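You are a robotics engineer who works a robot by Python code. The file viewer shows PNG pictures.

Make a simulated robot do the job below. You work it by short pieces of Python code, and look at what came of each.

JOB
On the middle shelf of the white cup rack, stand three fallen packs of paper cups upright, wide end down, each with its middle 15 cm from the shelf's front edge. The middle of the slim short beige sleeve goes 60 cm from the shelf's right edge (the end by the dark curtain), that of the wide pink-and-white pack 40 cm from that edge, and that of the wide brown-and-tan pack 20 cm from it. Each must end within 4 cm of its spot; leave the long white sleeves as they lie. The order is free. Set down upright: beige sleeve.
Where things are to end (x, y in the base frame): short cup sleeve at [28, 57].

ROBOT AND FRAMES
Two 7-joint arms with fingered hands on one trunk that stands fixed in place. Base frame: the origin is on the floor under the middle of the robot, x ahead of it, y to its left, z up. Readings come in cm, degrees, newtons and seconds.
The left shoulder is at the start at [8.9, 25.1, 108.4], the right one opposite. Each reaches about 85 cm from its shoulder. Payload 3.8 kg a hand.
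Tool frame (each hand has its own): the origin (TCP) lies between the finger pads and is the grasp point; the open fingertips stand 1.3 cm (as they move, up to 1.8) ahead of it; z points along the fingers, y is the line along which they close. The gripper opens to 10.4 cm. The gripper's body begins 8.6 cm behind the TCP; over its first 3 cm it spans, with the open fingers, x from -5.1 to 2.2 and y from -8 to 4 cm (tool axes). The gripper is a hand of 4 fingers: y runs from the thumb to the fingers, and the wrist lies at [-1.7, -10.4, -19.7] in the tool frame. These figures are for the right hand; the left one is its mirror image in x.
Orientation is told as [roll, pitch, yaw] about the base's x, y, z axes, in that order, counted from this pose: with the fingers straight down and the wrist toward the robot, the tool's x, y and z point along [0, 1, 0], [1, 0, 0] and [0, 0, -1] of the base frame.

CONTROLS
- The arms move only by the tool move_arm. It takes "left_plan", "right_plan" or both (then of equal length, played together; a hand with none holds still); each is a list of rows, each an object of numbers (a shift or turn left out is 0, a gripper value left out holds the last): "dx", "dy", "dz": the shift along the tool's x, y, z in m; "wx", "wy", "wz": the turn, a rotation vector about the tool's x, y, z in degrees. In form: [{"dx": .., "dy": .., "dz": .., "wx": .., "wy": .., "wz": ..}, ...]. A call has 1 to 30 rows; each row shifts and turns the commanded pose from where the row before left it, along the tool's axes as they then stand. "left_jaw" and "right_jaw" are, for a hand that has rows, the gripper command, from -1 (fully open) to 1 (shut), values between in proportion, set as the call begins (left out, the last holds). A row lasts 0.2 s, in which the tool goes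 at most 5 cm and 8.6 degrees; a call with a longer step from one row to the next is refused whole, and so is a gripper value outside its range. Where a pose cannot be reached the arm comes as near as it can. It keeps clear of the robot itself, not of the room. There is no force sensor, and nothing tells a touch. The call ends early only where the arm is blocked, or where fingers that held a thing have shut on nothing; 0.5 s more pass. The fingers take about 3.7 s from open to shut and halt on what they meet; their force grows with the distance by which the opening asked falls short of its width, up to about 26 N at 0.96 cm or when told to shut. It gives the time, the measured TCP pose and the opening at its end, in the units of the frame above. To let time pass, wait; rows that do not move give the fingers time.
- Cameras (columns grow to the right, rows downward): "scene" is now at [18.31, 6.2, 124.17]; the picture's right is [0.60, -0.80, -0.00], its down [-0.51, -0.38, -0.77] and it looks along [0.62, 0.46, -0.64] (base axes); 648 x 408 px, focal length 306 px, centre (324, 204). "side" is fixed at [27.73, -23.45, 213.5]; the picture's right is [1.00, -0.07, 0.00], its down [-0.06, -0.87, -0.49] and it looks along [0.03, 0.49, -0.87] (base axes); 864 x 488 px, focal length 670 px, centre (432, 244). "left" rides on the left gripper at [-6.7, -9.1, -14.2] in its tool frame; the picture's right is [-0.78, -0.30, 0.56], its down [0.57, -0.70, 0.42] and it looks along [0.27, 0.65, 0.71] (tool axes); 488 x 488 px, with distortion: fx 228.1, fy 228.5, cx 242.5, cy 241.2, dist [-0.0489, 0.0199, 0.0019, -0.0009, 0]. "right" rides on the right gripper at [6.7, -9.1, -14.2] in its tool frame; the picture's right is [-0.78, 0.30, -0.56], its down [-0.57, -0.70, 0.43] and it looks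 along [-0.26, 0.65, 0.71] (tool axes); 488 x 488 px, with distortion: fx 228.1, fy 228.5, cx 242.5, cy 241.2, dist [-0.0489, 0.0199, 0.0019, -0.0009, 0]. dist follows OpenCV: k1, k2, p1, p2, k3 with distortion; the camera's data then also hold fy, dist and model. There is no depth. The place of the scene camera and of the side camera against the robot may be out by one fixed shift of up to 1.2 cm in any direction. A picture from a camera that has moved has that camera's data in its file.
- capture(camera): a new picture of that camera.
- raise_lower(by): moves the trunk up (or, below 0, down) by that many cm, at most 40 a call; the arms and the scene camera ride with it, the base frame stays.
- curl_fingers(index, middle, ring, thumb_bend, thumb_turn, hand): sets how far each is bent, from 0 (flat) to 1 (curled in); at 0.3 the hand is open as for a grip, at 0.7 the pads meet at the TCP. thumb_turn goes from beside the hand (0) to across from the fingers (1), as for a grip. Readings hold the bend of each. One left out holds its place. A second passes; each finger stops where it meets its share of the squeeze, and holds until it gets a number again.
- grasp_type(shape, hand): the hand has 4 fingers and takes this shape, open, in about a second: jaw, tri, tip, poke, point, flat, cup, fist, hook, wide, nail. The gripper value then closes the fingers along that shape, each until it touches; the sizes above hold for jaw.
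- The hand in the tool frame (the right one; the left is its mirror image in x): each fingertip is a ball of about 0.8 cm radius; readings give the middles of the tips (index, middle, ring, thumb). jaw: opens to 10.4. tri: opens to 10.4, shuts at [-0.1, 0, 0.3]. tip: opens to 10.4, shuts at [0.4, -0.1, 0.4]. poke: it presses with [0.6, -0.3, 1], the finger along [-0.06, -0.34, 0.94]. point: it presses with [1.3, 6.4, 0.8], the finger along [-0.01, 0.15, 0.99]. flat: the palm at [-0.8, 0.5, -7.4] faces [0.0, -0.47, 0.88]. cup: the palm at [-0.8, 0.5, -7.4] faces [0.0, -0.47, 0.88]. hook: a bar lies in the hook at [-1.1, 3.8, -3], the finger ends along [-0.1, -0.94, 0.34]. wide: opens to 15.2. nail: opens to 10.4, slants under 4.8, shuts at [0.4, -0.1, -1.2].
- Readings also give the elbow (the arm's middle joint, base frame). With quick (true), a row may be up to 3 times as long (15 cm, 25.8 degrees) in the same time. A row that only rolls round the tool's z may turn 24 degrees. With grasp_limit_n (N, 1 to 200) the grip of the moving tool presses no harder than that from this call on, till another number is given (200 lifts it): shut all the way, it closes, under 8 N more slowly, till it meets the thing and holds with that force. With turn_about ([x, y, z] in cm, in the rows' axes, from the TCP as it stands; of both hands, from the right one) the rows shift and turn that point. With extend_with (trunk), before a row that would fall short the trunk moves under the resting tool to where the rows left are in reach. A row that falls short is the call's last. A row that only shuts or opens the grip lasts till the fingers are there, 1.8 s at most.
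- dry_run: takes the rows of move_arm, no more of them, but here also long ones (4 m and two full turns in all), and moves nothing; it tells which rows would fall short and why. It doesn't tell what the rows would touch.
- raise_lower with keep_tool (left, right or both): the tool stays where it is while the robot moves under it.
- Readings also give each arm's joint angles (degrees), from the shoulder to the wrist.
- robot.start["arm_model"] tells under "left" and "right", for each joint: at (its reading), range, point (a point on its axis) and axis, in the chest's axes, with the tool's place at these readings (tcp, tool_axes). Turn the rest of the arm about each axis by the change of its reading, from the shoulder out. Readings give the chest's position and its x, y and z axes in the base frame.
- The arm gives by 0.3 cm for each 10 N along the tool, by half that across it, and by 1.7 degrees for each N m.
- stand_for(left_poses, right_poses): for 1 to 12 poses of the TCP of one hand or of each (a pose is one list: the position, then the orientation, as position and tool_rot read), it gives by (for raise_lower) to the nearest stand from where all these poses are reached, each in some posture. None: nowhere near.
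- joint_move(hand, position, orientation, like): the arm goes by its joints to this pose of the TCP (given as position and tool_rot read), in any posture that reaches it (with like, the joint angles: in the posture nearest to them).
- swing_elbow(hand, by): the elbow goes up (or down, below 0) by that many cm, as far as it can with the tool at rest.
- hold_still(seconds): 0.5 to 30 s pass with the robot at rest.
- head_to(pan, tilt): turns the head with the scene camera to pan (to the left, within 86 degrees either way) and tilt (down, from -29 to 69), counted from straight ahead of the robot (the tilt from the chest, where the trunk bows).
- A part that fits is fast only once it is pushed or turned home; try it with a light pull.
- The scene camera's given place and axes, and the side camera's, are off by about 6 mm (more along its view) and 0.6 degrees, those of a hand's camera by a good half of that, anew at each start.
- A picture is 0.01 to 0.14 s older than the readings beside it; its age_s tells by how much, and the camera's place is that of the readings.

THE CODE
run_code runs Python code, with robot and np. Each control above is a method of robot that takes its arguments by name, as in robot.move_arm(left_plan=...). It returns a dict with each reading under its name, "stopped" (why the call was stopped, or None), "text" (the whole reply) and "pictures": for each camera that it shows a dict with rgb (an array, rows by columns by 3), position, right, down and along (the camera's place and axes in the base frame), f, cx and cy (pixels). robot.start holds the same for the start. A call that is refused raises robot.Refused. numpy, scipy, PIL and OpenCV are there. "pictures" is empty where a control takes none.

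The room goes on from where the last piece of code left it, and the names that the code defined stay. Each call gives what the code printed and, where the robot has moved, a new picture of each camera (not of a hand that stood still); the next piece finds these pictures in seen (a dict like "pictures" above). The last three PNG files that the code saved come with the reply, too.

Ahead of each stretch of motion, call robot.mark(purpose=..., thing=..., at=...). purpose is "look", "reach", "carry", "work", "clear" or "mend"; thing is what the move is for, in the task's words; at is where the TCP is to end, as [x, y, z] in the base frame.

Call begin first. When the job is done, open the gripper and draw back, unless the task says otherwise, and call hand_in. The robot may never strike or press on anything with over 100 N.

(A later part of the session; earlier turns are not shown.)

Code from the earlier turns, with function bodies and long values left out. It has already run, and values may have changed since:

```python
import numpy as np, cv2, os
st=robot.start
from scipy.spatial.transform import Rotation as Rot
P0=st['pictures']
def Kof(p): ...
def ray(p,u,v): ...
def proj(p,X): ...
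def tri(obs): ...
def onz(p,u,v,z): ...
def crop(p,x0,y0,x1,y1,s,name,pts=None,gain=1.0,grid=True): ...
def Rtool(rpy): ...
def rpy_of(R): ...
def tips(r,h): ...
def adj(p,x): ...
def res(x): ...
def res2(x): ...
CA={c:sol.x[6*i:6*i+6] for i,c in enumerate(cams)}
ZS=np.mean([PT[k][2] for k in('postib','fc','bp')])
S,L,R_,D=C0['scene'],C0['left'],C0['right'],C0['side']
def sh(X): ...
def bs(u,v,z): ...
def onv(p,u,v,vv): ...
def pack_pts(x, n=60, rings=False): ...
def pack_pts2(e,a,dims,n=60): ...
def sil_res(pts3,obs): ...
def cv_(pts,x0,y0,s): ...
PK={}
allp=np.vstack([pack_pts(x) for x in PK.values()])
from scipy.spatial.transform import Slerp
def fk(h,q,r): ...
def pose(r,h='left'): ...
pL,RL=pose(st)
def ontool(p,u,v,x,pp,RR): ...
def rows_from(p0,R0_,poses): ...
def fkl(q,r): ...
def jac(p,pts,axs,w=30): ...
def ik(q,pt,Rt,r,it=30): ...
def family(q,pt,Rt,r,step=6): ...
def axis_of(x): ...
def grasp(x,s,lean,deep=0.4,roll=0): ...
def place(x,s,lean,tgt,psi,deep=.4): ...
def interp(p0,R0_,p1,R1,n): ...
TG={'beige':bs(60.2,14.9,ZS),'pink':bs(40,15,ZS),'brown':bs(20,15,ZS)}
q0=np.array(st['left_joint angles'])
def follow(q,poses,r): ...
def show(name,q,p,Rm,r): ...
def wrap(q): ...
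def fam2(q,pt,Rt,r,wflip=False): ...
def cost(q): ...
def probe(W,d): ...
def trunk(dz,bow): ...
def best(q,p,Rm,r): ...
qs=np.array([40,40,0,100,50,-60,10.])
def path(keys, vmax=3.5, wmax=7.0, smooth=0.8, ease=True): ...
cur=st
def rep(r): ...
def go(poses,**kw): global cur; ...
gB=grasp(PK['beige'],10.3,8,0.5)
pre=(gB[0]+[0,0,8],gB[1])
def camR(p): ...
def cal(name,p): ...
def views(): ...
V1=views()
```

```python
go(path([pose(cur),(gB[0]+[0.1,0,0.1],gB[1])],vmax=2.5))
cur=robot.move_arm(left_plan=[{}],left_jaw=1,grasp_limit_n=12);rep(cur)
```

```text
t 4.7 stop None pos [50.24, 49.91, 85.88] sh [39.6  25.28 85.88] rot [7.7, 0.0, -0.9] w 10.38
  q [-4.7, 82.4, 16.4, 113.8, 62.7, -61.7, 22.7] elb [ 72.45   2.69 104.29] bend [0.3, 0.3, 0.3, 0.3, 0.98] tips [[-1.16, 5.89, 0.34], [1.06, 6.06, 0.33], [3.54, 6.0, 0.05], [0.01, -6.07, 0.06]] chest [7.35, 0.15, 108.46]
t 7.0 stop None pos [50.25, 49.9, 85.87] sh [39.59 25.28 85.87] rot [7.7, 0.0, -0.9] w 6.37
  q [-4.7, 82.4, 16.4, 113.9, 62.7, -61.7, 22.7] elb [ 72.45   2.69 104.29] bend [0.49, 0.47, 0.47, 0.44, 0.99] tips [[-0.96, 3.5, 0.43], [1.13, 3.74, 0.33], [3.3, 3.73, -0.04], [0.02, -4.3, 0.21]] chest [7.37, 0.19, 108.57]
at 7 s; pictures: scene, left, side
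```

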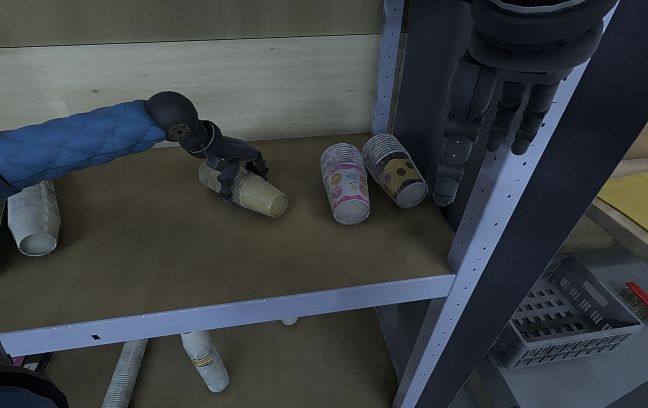

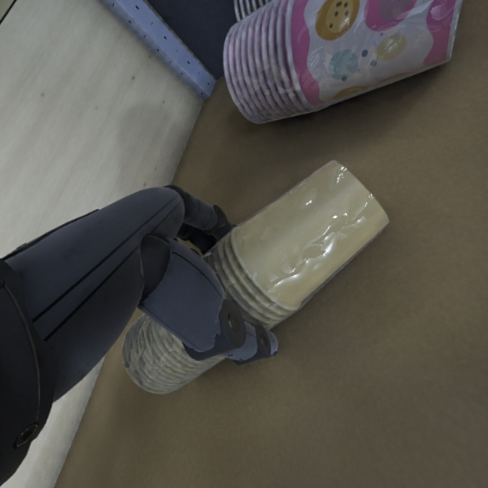

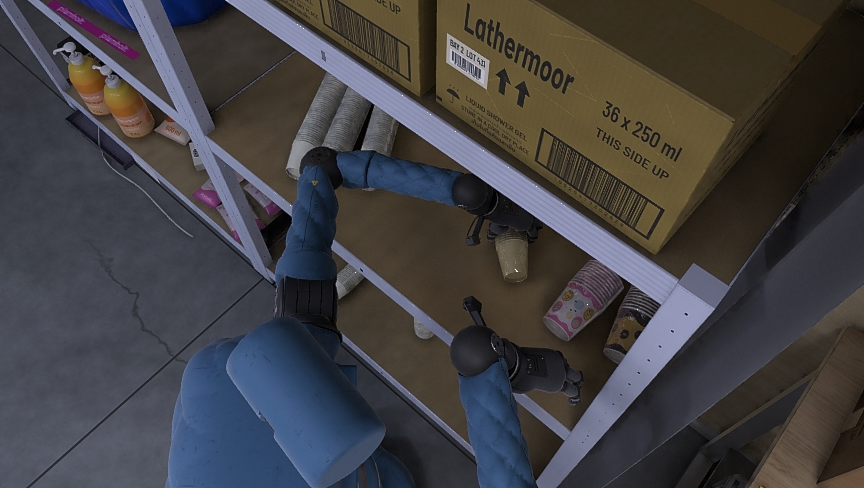

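```python
V2=views();r2=cur
plB=place(PK['beige'],10.3,8,TG['beige'],-15,.5)
robot.mark(purpose='carry',thing='beige sleeve',at=plB[0].round(1).tolist())
cur=robot.raise_lower(by=15);rep(cur);print(cur['text'])
```

```text
t 9.4 stop None pos [50.34, 49.97, 100.91] sh [ 39.57  25.39 100.91] rot [7.7, -0.1, -1.0] w 6.36
  q [24.8, 73.1, -13.1, 105.5, 58.5, -68.7, 17.0] elb [ 71.51   1.73 115.35] bend [0.49, 0.48, 0.47, 0.44, 0.99] tips [[-0.96, 3.5, 0.43], [1.13, 3.74, 0.33], [3.3, 3.73, -0.04], [0.02, -4.3, 0.21]] chest [3.03, 0.19, 123.63]
time: 9.4
left_position: [50.34, 49.97, 100.91]
left_tool_rot: [7.7, -0.1, -1.0]
left_width: 6.36
left_shape: jaw
left_bend: [0.49, 0.48, 0.47, 0.44, 0.99]
left_fingertips: [[-0.96, 3.5, 0.43], [1.13, 3.74, 0.33], [3.3, 3.73, -0.04], [0.02, -4.3, 0.21]]
left_joint angles: [24.8, 73.1, -13.1, 105.5, 58.5, -68.7, 17.0]
left_elbow: [11.02, 55.8, 115.35]
right_position: [46.55, 9.37, 123.73]
right_tool_rot: [0.0, 0.0, -0.1]
right_width: 10.35
right_shape: jaw
right_bend: [0.3, 0.3, 0.3, 0.3, 0.98]
right_fingertips: [[1.14, 5.93, 0.27], [-1.08, 6.01, 0.42], [-3.54, 6.07, -0.07], [0.0, -6.04, 0.06]]
right_joint angles: [123.1, -0.2, -85.9, 86.7, -98.3, 93.5, -93.6]
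right_elbow: [32.75, -21.75, 139.41]
trunk travel left (down, up): [-38.7, 36.9]
chest position: [3.03, 0.19, 123.63]
chest axes: [[0.9973, -0.0002, -0.0729], [0.0, 1.0, -0.002], [0.0729, 0.002, 0.9973]]
head pan, tilt: [36.9, 39.3]
at 9 s; pictures: scene, right, left, side
```

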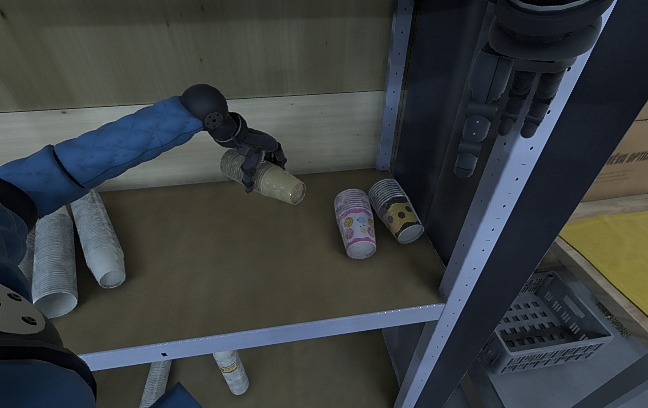

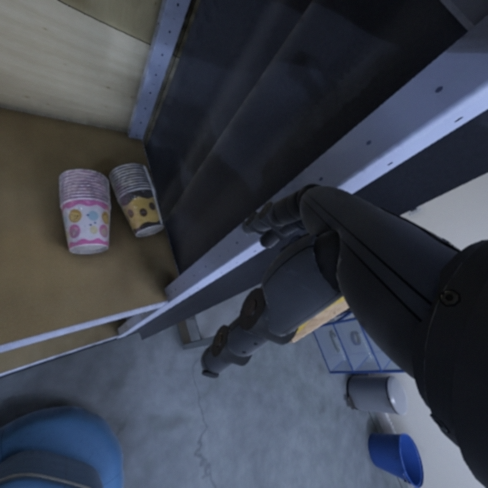

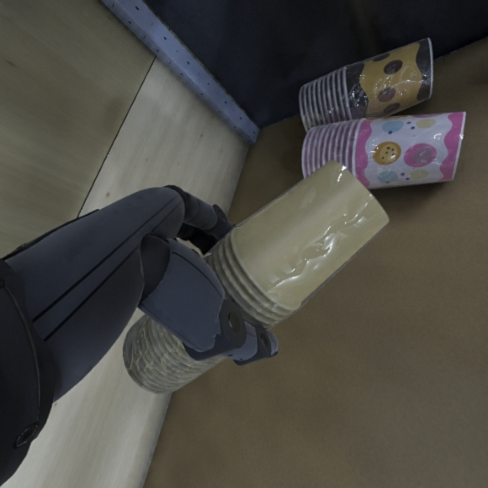

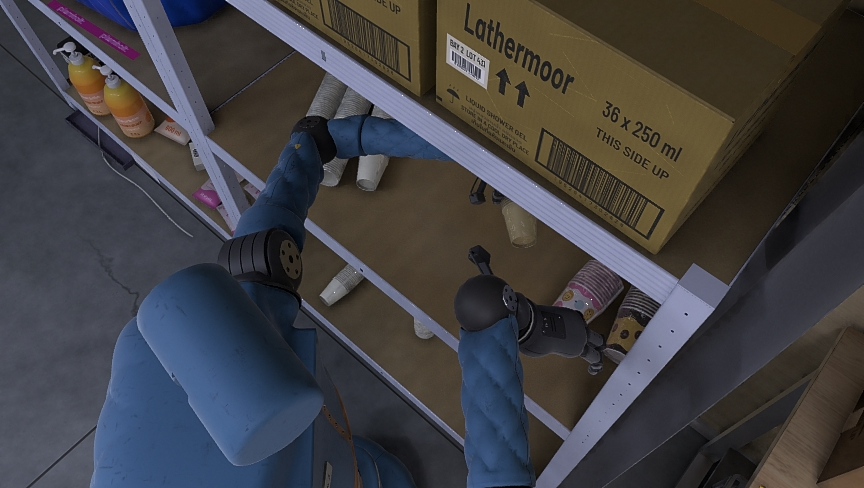

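```python
V3=views();r3=cur
pg,Rg=pose(r2);eT=(PK['beige'][:3]-pg)@Rg;aT=axis_of(PK['beige'])@Rg;print(eT,aT)
def held(r,eT,aT,k):
    p,Rm=pose(r);return pack_pts2(p+Rm@eT,Rm@aT,PK[k][5:9])
oth=np.vstack([pack_pts(PK['pink']),pack_pts(PK['brown'])])
gr=np.array([bs(u,v,ZS) for u in range(0,101,10) for v in np.arange(0,50,1)]+[bs(u,v,ZS) for u in range(0,101,1) for v in (0,15)])
crop(V3['left'],100,130,420,420,3,'a.png',gain=1.4,pts=held(cur,eT,aT,'beige'),grid=False)
crop(V3['scene'],0,100,460,400,3,'b.png',gain=1.6,pts=np.vstack([oth,gr,held(cur,eT,aT,'beige')]),grid=False)
print(sh(tri([(V3['scene'],112,280),(V3['side'],367,185),(S,38.5,244)])[0]),sh(tri([(V3['scene'],55,304),(V3['side'],329,180)])[0]))
```

```text
[-10.16  -0.05  -1.93] [0.99 0.   0.14]
[72.76 13.73 86.6 ] [79.64  8.07 88.29]
at 9 s; pictures: a.png, b.png
```

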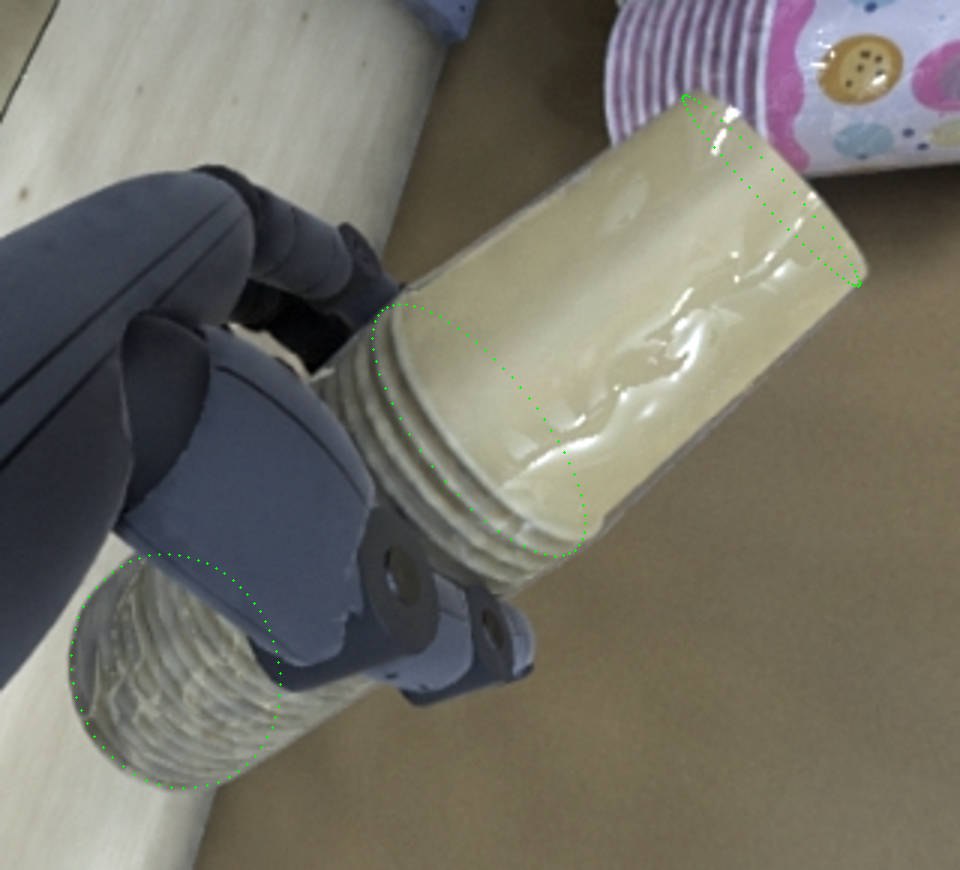

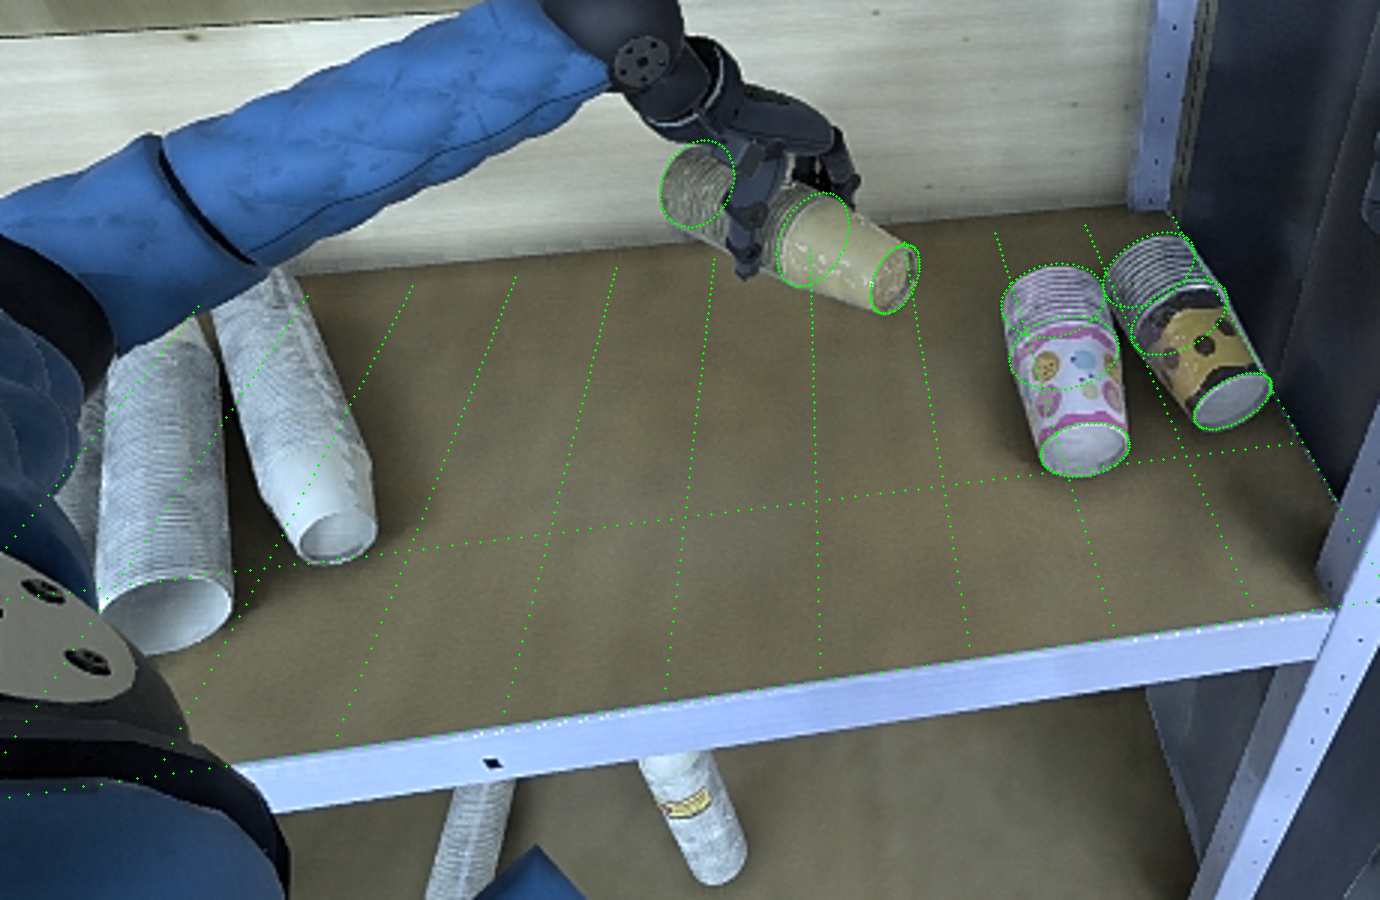

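```python
def place2(k,eT,aT,tgt,psi,h=0):
    zt=np.array([0,0,1.])-aT[2]*aT;zt/=np.linalg.norm(zt);A=np.stack([aT,np.cross(zt,aT),zt],1)
    a=np.array([0,0,-1.]);z=np.array([np.cos(np.radians(psi)),np.sin(np.radians(psi)),0]);B=np.stack([a,np.cross(z,a),z],1)
    Rm=B@A.T;return tgt+[0,0,h]-Rm@(eT+aT*PK[k][5]),Rm
def sim(poses,r=None,q=None,every=2,k=None,eT=None,aT=None):
    r=r or cur;q=np.array(r['left_joint angles']) if q is None else q
    for i,(p,Rm) in enumerate(poses):
        q,e=ik(q,p,Rm,r);pts=fkl(q,r)[2]
        if i%every==0 or i==len(poses)-1:
            print(i,q.round(0),'tcp',sh(p).round(0),'elb',sh(pts[3]).round(0),'wr',sh(pts[5]).round(0),'e%.1f'%e, '' if k is None else 'low %.1f'%(pack_pts2(p+Rm@eT,Rm@aT,PK[k][5:9])[:,2].min()-ZS))
    return q
for psi in(-5,5):
    hov=place2('beige',eT,aT,TG['beige'],psi,6);pl=place2('beige',eT,aT,TG['beige'],psi,2)
    ps=path([pose(cur),hov,pl]);sim(ps,k='beige',eT=eT,aT=aT)
    print(robot.dry_run(left_plan=rows_from(*pose(cur),ps))['text'])
```

```text
0 [ 24.  73. -12. 105.  59. -67.  17.] tcp [ 40.  25. 101.] elb [ 72.   1. 115.] wr [ 47.  17. 120.] e0.0 low 14.8
2 [-16.  83.  17. 110.  62. -51.  31.] tcp [ 42.  24. 101.] elb [ 76.  -1. 120.] wr [ 51.  16. 119.] e0.0 low 13.4
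4 [-20.  63.  32. 115.  56. -57.  29.] tcp [ 44.  23. 101.] elb [ 77.  -6. 110.] wr [ 55.  13. 117.] e0.0 low 11.7
6 [-24.  50.  41. 119.  54. -54.  31.] tcp [ 46.  22. 100.] elb [ 78. -11. 105.] wr [ 59.  11. 115.] e0.0 low 10.0
8 [-26.  39.  46. 122.  54. -50.  34.] tcp [ 49.  21. 100.] elb [ 77. -16. 102.] wr [ 62.   8. 112.] e0.0 low 8.5
10 [-28.  28.  50. 124.  55. -45.  36.] tcp [ 51.  20. 100.] elb [ 76. -21.  99.] wr [ 65.   5. 109.] e0.0 low 7.3
12 [-28.  19.  53. 125.  57. -40.  38.] tcp [ 53.  18. 100.] elb [ 73. -26.  97.] wr [ 67.   2. 106.] e0.0 low 6.4
14 [-28.  10.  55. 126.  59. -35.  41.] tcp [ 56.  17. 100.] elb [ 71. -30.  96.] wr [ 68.  -1. 104.] e0.0 low 5.9
16 [-27.   2.  58. 126.  61. -31.  45.] tcp [58. 16. 99.] elb [ 67. -33.  95.] wr [ 68.  -4. 102.] e0.0 low 5.8
18 [-26.  -4.  57. 124.  65. -25.  45.] tcp [60. 15. 98.] elb [ 65. -35.  95.] wr [68. -5. 99.] e0.0 low 4.3
20 [-28.  -3.  54. 120.  71. -20.  38.] tcp [60. 15. 95.] elb [ 66. -35.  95.] wr [68. -5. 96.] e0.0 low 2.0
every row is in reach
left fingertips at the last pose, as now bent (base frame): [[29.7, 60.5, 96.4], [29.4, 60.7, 94.3], [28.7, 60.9, 92.2], [28.7, 52.8, 95.4]]
0 [ 24.  73. -12. 105.  59. -67.  17.] tcp [ 40.  25. 101.] elb [ 72.   1. 115.] wr [ 47.  17. 120.] e0.0 low 14.8
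2 [-15.  84.  16. 110.  60. -51.  33.] tcp [ 42.  24. 101.] elb [ 76.  -1. 120.] wr [ 50.  15. 119.] e0.0 low 13.6
4 [-19.  63.  31. 116.  52. -57.  32.] tcp [ 44.  23. 101.] elb [ 77.  -6. 110.] wr [ 55.  13. 117.] e0.0 low 11.9
6 [-23.  50.  39. 121.  48. -55.  35.] tcp [ 46.  22. 100.] elb [ 77. -11. 105.] wr [ 58.  10. 115.] e0.0 low 10.4
8 [-25.  38.  44. 124.  45. -51.  39.] tcp [ 48.  21. 100.] elb [ 77. -16. 102.] wr [ 61.   7. 112.] e0.0 low 8.9
10 [-26.  27.  47. 127.  43. -46.  42.] tcp [ 50.  20. 100.] elb [ 75. -21.  99.] wr [ 63.   4. 109.] e0.0 low 7.6
12 [-26.  17.  50. 129.  42. -41.  46.] tcp [ 53.  19. 100.] elb [ 72. -26.  96.] wr [ 64.   1. 107.] e0.0 low 6.6
14 [-25.   7.  53. 130.  42. -36.  49.] tcp [ 55.  18. 100.] elb [ 68. -30.  95.] wr [ 65.  -2. 104.] e0.0 low 6.0
16 [-22.  -2.  55. 130.  42. -32.  53.] tcp [ 57.  17. 100.] elb [ 64. -33.  94.] wr [ 65.  -4. 102.] e0.0 low 5.8
18 [-19. -10.  58. 131.  42. -29.  57.] tcp [59. 16. 99.] elb [ 60. -35.  93.] wr [ 65.  -6. 101.] e0.0 low 5.6
20 [-21. -12.  56. 126.  45. -21.  55.] tcp [60. 15. 96.] elb [ 60. -36.  94.] wr [65. -7. 97.] e0.0 low 2.6
21 [-21. -11.  55. 125.  45. -20.  55.] tcp [60. 15. 95.] elb [ 60. -36.  94.] wr [65. -7. 96.] e0.0 low 2.0
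left hand would fall short: row 18, 19, 20, 21 (row 18: joint 2, 7 at its end (1 is at the shoulder); short by 0.5 cm and 2.0 degrees; another posture of the arm reaches the last pose; with extend_with the robot looks for a place from which the rows are in reach)
left fingertips at the last pose, as now bent (base frame): [[29.1, 60.7, 96.4], [28.7, 60.9, 94.3], [28.0, 60.9, 92.2], [29.5, 52.9, 95.4]]
at 9 s; pictures: scene, side
```

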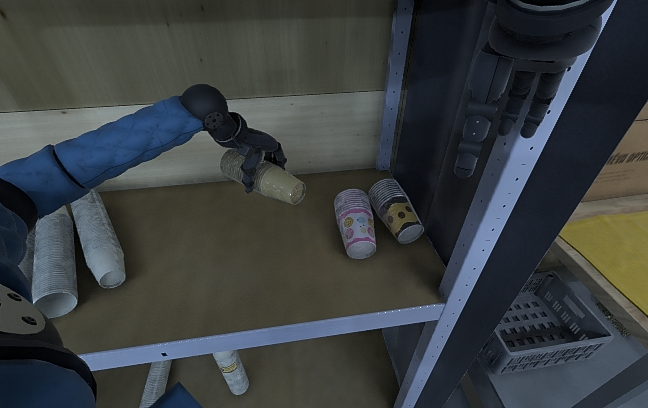

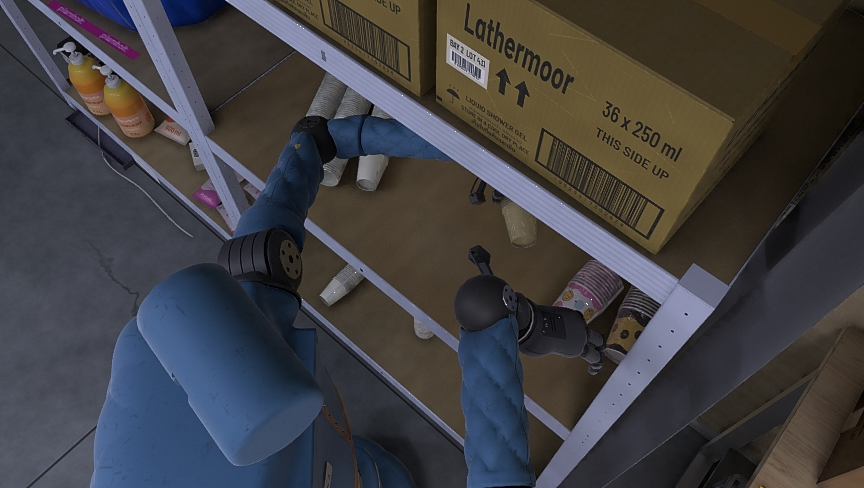

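```python
f=fam2(np.array([-19,-10,58,131,42,-29,57.]),*ps[17],cur,True)
for x in f[::3]:print(x[0].round(0),sh(x[1]).round(0),round(x[2]),round(cost(x[0]),2))
for psi in(-20,-10,-5,0,5,10,20):
    hov=place2('beige',eT,aT,TG['beige'],psi,6);pl=place2('beige',eT,aT,TG['beige'],psi,0)
    ps=path([pose(cur),hov,pl]);n=len(ps);ps+=path([pl,(pl[0]-pl[1][:,2]*7+[0,0,4],pl[1])])
    print(psi,n,robot.dry_run(left_plan=rows_from(*pose(cur),ps))['text'].split('\n')[0])
```

```text
[  -1.  105.  -73.  131.  -44.  -92. -129.] [ 76.  -1. 129.] 13 0.66
[  6. 105. -78. 131. 135.  90.  49.] [ 77.  -2. 129.] 13 0.68
[  19.  104.  -90.  131.  -47.  -88. -133.] [ 78.  -3. 128.] 13 0.65
[ 26. 104. -95. 131. 133.  86.  45.] [ 78.  -3. 128.] 13 0.67
[  40.  105. -106.  131.  -48.  -84. -137.] [ 80.  -5. 128.] 13 0.68
[  46.  106. -112.  131.  131.   82.   42.] [ 80.  -5. 127.] 13 0.68
[  60.  108. -123.  131.  -50.  -79. -141.] [ 81.  -7. 126.] 13 0.72
[  67.  109. -128.  131.  129.   77.   37.] [ 82.  -8. 126.] 13 0.71
[  80.  113. -136.  131.  -52.  -71. -148.] [ 84. -11. 124.] 11 0.79
[  86.  116. -140.  131.  127.   68.   30.] [ 84. -13. 123.] 7 0.76
[  98.  124. -145.  131.  -54.  -60. -157.] [ 85. -16. 120.] 2 0.88
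[ 103.  128. -146.  131.  126.   55.   19.] [ 86. -19. 118.] 1 0.82
[ 111.  137. -147.  131.  -52.  -46. -170.] [ 85. -23. 114.] 0 0.98
[ 115.  141. -146.  131.  129.   42.    5.] [ 85. -25. 112.] 1 0.89
[-58.  31.  35. 131. 134.  34.  -6.] [ 83. -28. 109.] 8 0.62
[-53.  24.  37. 131. -38. -28. 161.] [ 81. -30. 106.] 11 0.68
[-50.  22.  38. 131. 146.  26. -25.] [ 80. -31. 105.] 13 0.64
[-46.  17.  40. 131. -24. -23. 142.] [ 78. -32. 102.] 13 0.61
[-45.  15.  41. 131. 161.  22. -45.] [ 77. -32. 102.] 3 0.7
[-40.  10.  44. 131.  -3. -21. 115.] [ 74. -33.  99.] 13 0.55
[-35.   5.  47. 131.  13. -21.  94.] [ 71. -34.  97.] 13 0.52
[-31.   2.  50. 131.  24. -23.  81.] [ 69. -34.  96.] 13 0.51
[ -29.   -0.   51.  131. -151.   24. -106.] [ 67. -34.  95.] 13 0.76
[-24.  -4.  55. 131.  38. -28.  61.] [ 64. -34.  94.] 13 0.51
[ -21.   -6.   57.  131. -138.   31. -125.] [ 62. -34.  94.] 13 0.79
[-13. -10.  63. 131.  48. -37.  44.] [ 58. -33.  92.] 13 0.53
[  -9.  -12.   66.  131. -130.   41. -142.] [ 56. -32.  92.] 11 0.83
[  1. -16.  74. 131.  53. -49.  29.] [ 51. -29.  92.] 7 0.56
[   6.  -17.   78.  131. -127.   54. -155.] [ 49. -28.  92.] 6 0.9
[ 16. -18.  87. 131.  53. -62.  17.] [ 44. -25.  93.] 5 0.6
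[  22.  -18.   91.  131. -127.   67. -166.] [ 42. -23.  93.] 5 0.97
[ 32. -17. 100. 131.  51. -75.   7.] [ 39. -19.  95.] 6 0.64
[ 48. -13. 113. 131.  46. -88.  -4.] [ 36. -13. 100.] 10 0.67
[ 57.  -8. 121. 131.  42. -96. -13.] [ 35.  -8. 103.] 13 0.69
[  62.   -5.  124.  131. -141.   99.  163.] [ 35.  -6. 105.] 9 1.1
[  70.    1.  130.  131.   33. -106.  -26.] [ 36.  -2. 109.] 9 0.72
[  74.    5.  133.  131. -151.  109.  149.] [ 37.  -0. 111.] 6 1.11
[  82.   12.  137.  131.   21. -114.  -42.] [ 39.   3. 115.] 1 0.75
[112.  47. 147. 131. 161. 115.  87.] [ 57.   7. 128.] 0 1.04
[ -64.  129.  -34.  131.  -23. -113.  -98.] [ 60.   7. 128.] 2 0.9
[120.  55. 145. 131. 153. 111.  77.] [ 62.   6. 129.] 2 0.99
[ 125.   59.  144.  131.  -30. -108. -108.] [ 64.   6. 129.] 3 0.83
[-55. 121. -36. 131. 150. 108.  72.] [ 64.   6. 129.] 7 0.98
[ -49.  118.  -39.  131.  -33. -106. -112.] [ 66.   5. 130.] 9 0.8
[137.  65. 138. 131. 144. 103.  64.] [ 68.   4. 130.] 9 0.94
[ 143.   68.  134.  131.  -38. -101. -119.] [ 70.   3. 130.] 13 0.85
[-37. 112. -46. 131. 142. 101.  61.] [ 70.   3. 130.] 13 0.83
[ -31.  110.  -50.  131.  -40.  -99. -121.] [ 72.   2. 130.] 13 0.72
[156.  72. 125. 131. 139.  97.  56.] [ 73.   1. 130.] 13 0.93
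-20 20 every row is in reach
-10 21 every row is in reach
-5 21 every row is in reach
0 22 every row is in reach
5 22 left hand would fall short: row 19 (row 19: the arm would meet the robot's body; short by 1.2 cm and 5.0 degrees; another posture of the arm reaches the last pose; with extend_with the robot looks for a place from which the rows are in reach)
10 23 left hand would fall short: row 19, 20, 21, 22, 23, 25, 26, 27 (row 19: joint 2, 3, 7 at its end (1 is at the shoulder); short by 0.9 cm and 5.0 degrees; another posture of the arm reaches the last pose; with extend_with the robot looks for a place from which the rows are in reach)
20 24 left hand would fall short: row 17, 18, 19, 20, 21, 22, 23, 28, 29 (row 17: joint 3, 7 at its end (1 is at the shoulder); short by 0.5 cm and 3.0 degrees; another posture of the arm reaches the last pose; with extend_with the robot looks for a place from which the rows are in reach)
at 9 s; pictures: scene, side
```

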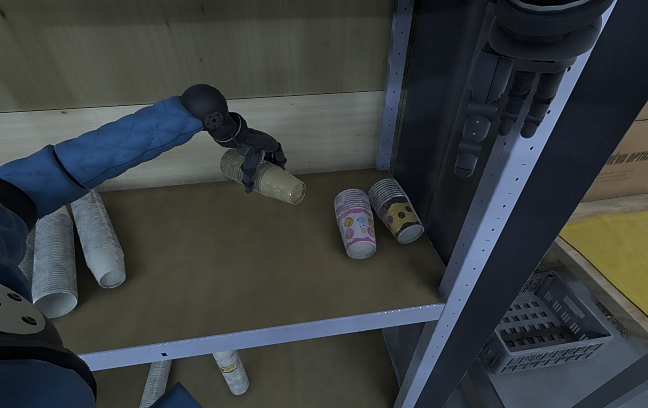

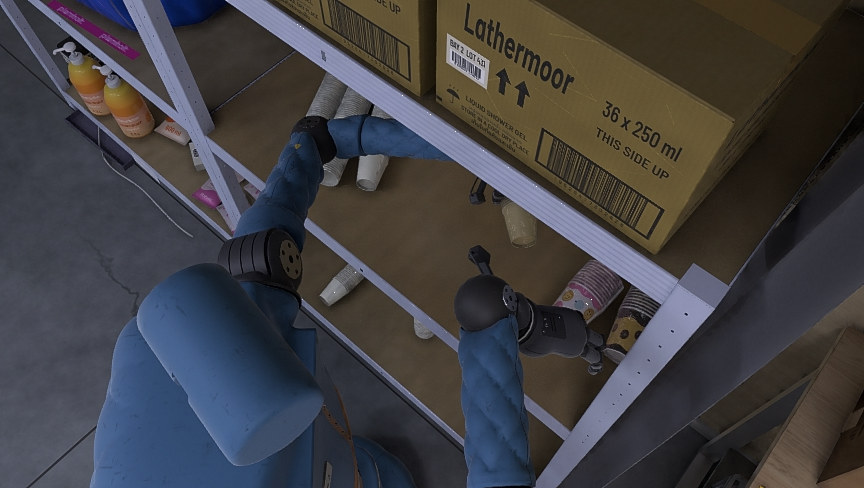

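```python
TG['beige']=bs(60.1,14.85,ZS);psi=-8
hov=place2('beige',eT,aT,TG['beige'],psi,6.5);pl=place2('beige',eT,aT,TG['beige'],psi,2.5)
robot.mark(purpose='carry',thing='beige sleeve',at=place2('beige',eT,aT,TG['beige'],psi,0)[0].round(1).tolist())
go(path([pose(cur),hov,pl]))
```

```text
t 14.5 stop None pos [28.82, 56.79, 95.9] sh [59.62 15.01 95.9 ] rot [-81.6, 0.4, 81.9] w 6.32
  q [-35.1, 2.4, 51.1, 121.2, 74.4, -16.0, 41.5] elb [ 70.19 -35.13  97.49] bend [0.49, 0.48, 0.47, 0.44, 0.99] tips [[-0.96, 3.5, 0.43], [1.13, 3.74, 0.33], [3.28, 3.85, 0.04], [0.02, -4.3, 0.21]] chest [2.88, 0.12, 123.62]
at 14 s; pictures: scene, left, side
```

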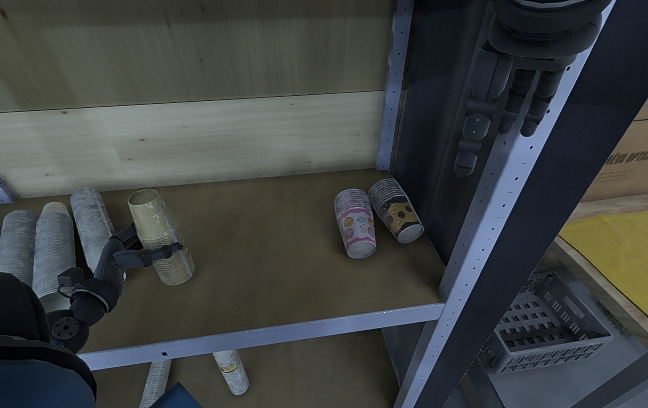

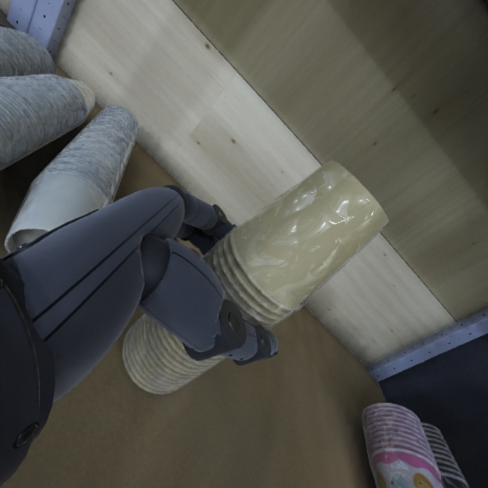

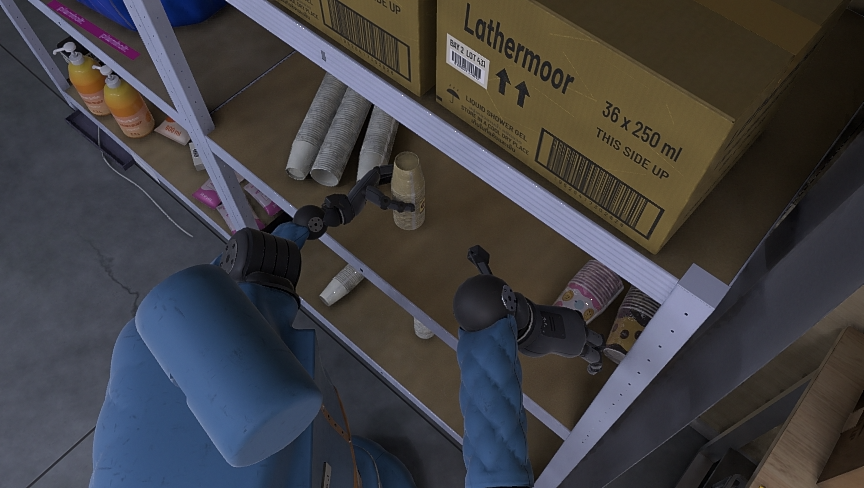

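```python
V4=views();r4=cur;hp=held(cur,eT,aT,'beige')
crop(V4['left'],100,130,420,420,3,'a.png',gain=1.4,pts=hp,grid=False)
crop(V4['scene'],70,170,220,310,7,'b.png',gain=1.8,pts=hp,grid=False)
crop(V4['side'],330,130,450,245,8,'c.png',gain=1.8,pts=hp,grid=False)
print(pose(cur)[1]@aT,hp.reshape(3,-1,3).mean(1))
```

```text
[-0.01 -0.   -1.  ] [[ 28.4   56.87 106.24]
 [ 28.35  56.85  98.35]
 [ 28.27  56.81  85.42]]
at 14 s; pictures: a.png, b.png, c.png
```

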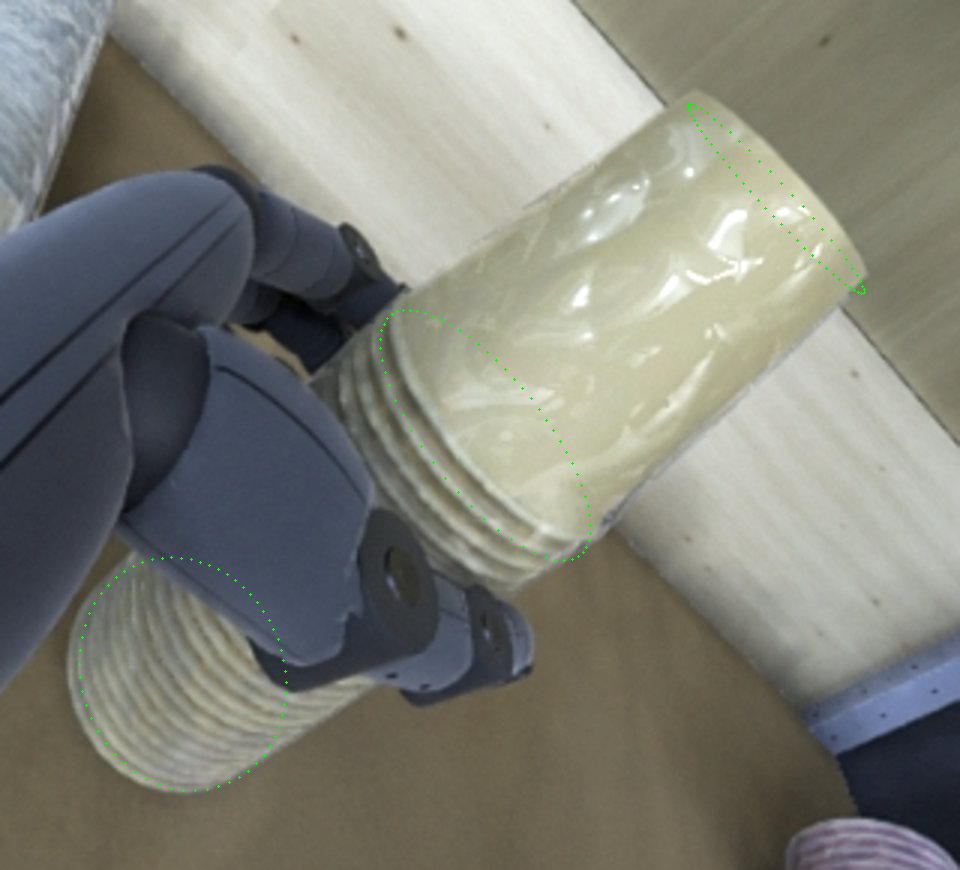

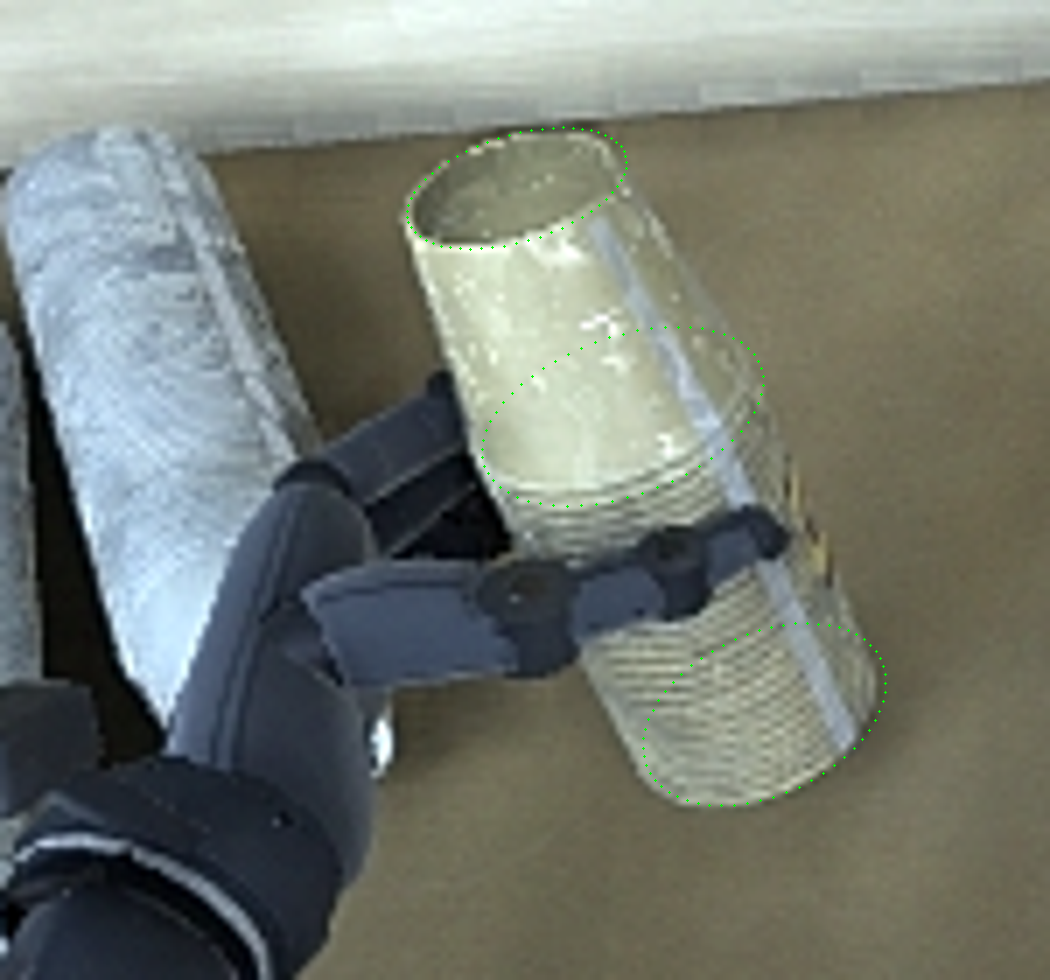

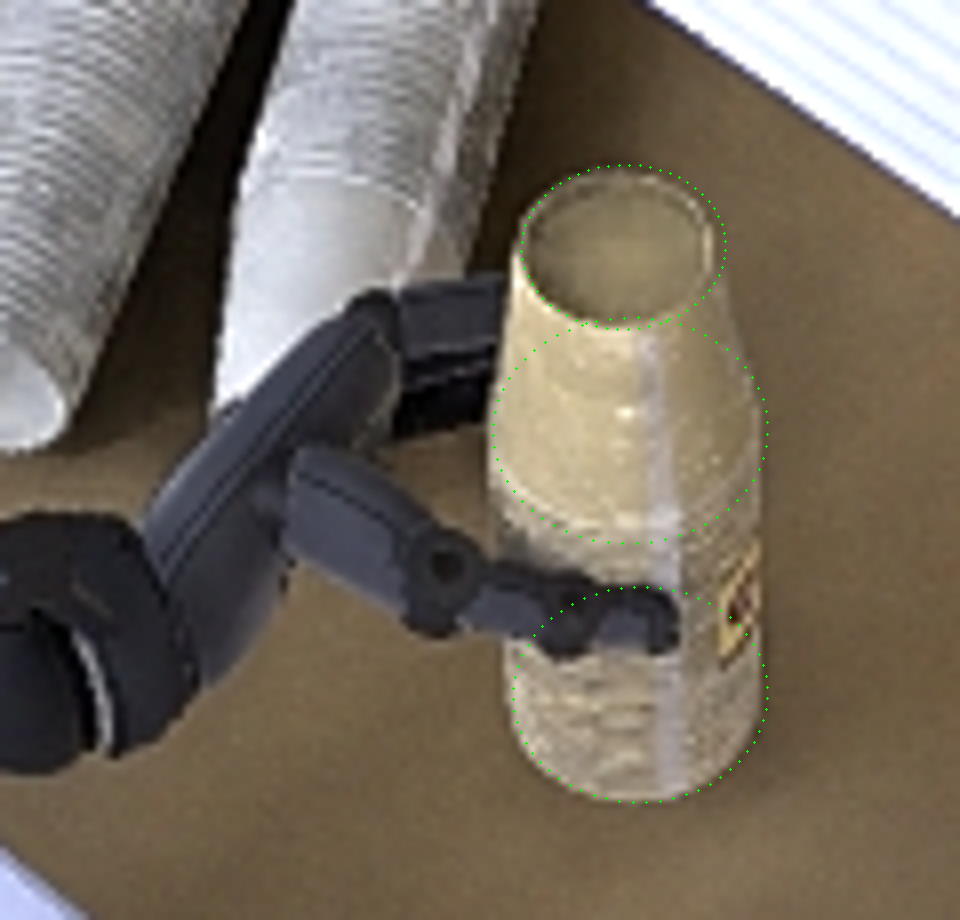

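```python
p,Rm=pose(cur);Rt=place2('beige',eT,aT,TG['beige'],psi,0)[1]
go([(p-[0,0,d],Rt) for d in(0.8,1.6,2.1,2.45,2.7)])
def flow(a,b,box):
    x0,y0,x1,y1=box;A=cv2.cvtColor(a['rgb'],cv2.COLOR_RGB2GRAY)[y0:y1,x0:x1].astype(np.float32);B=cv2.cvtColor(b['rgb'],cv2.COLOR_RGB2GRAY)[y0:y1,x0:x1].astype(np.float32)
    return np.round(cv2.phaseCorrelate(A,B,cv2.createHanningWindow(A.shape[::-1],cv2.CV_32F))[0],2)
print(flow(V4['left'],cur['pictures']['left'],(235,255,300,320)))
```

```text
t 16.0 stop None pos [28.92, 57.0, 93.33] sh [59.7  15.23 93.33] rot [-82.0, -0.1, 82.0] w 6.38
  q [-36.7, 4.5, 46.7, 116.2, 92.5, -10.0, 23.0] elb [ 71.21 -34.7   98.14] bend [0.48, 0.47, 0.47, 0.44, 0.99] tips [[-1.06, 3.54, 0.36], [1.13, 3.74, 0.33], [3.28, 3.85, 0.04], [-0.14, -4.35, 0.31]] chest [2.86, 0.11, 123.63]
Traceback (most recent call last):
  File "code21", line 7, in <module>
    print(flow(V4['left'],cur['pictures']['left'],(235,255,300,320)))
                          ~~~~~~~~~~~~~~~^^^^^^^^
KeyError: 'left'
at 16 s; pictures: scene, left, side
```

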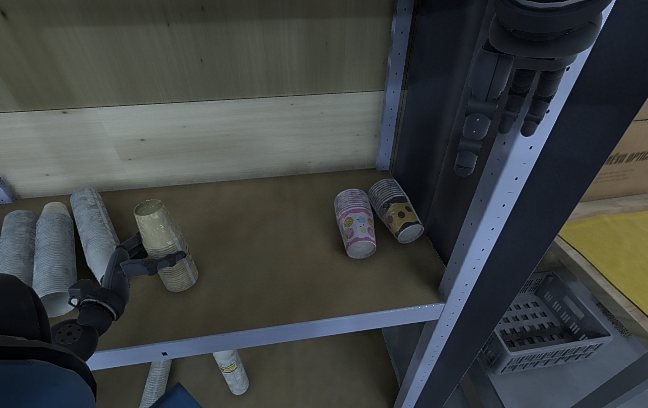

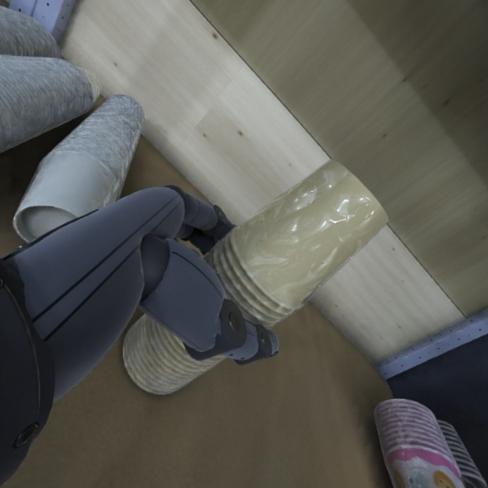

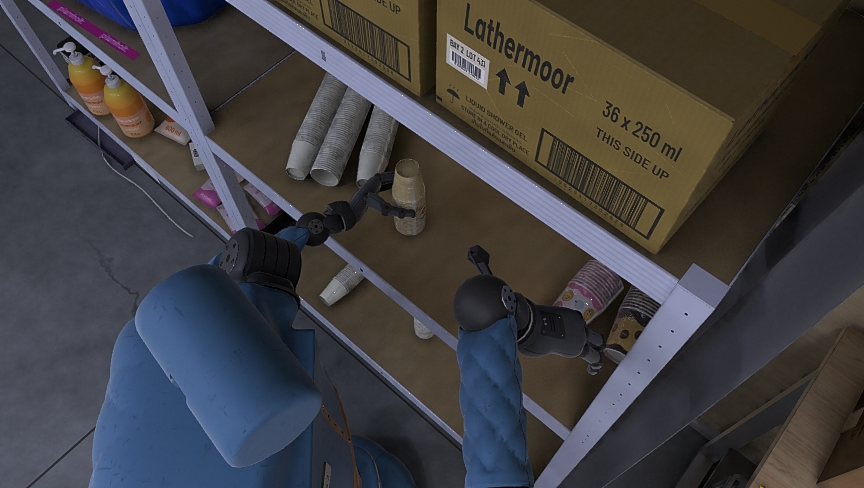

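```python
V5=views();print(flow(V4['left'],V5['left'],(235,255,300,320)))
p,Rm=pose(cur)
robot.mark(purpose='clear',thing='beige sleeve',at=(p-Rm[:,2]*5+[0,0,18]).round(1).tolist())
cur=robot.move_arm(left_plan=[{}],left_jaw=-1);rep(cur)
```

```text
[ 0.69 -1.17]
t 18.9 stop None pos [28.96, 57.05, 93.21] sh [59.7  15.29 93.21] rot [-81.8, 0.2, 82.0] w 9.62
  q [-36.5, 4.6, 46.7, 115.9, 92.7, -10.2, 22.8] elb [ 71.16 -35.02  97.82] bend [0.31, 0.3, 0.3, 0.35, 0.98] tips [[-1.25, 5.69, 0.37], [1.1, 5.95, 0.42], [3.59, 5.96, 0.13], [-0.01, -6.03, 0.11]] chest [2.87, 0.12, 123.62]
at 19 s; pictures: scene, left, side
```

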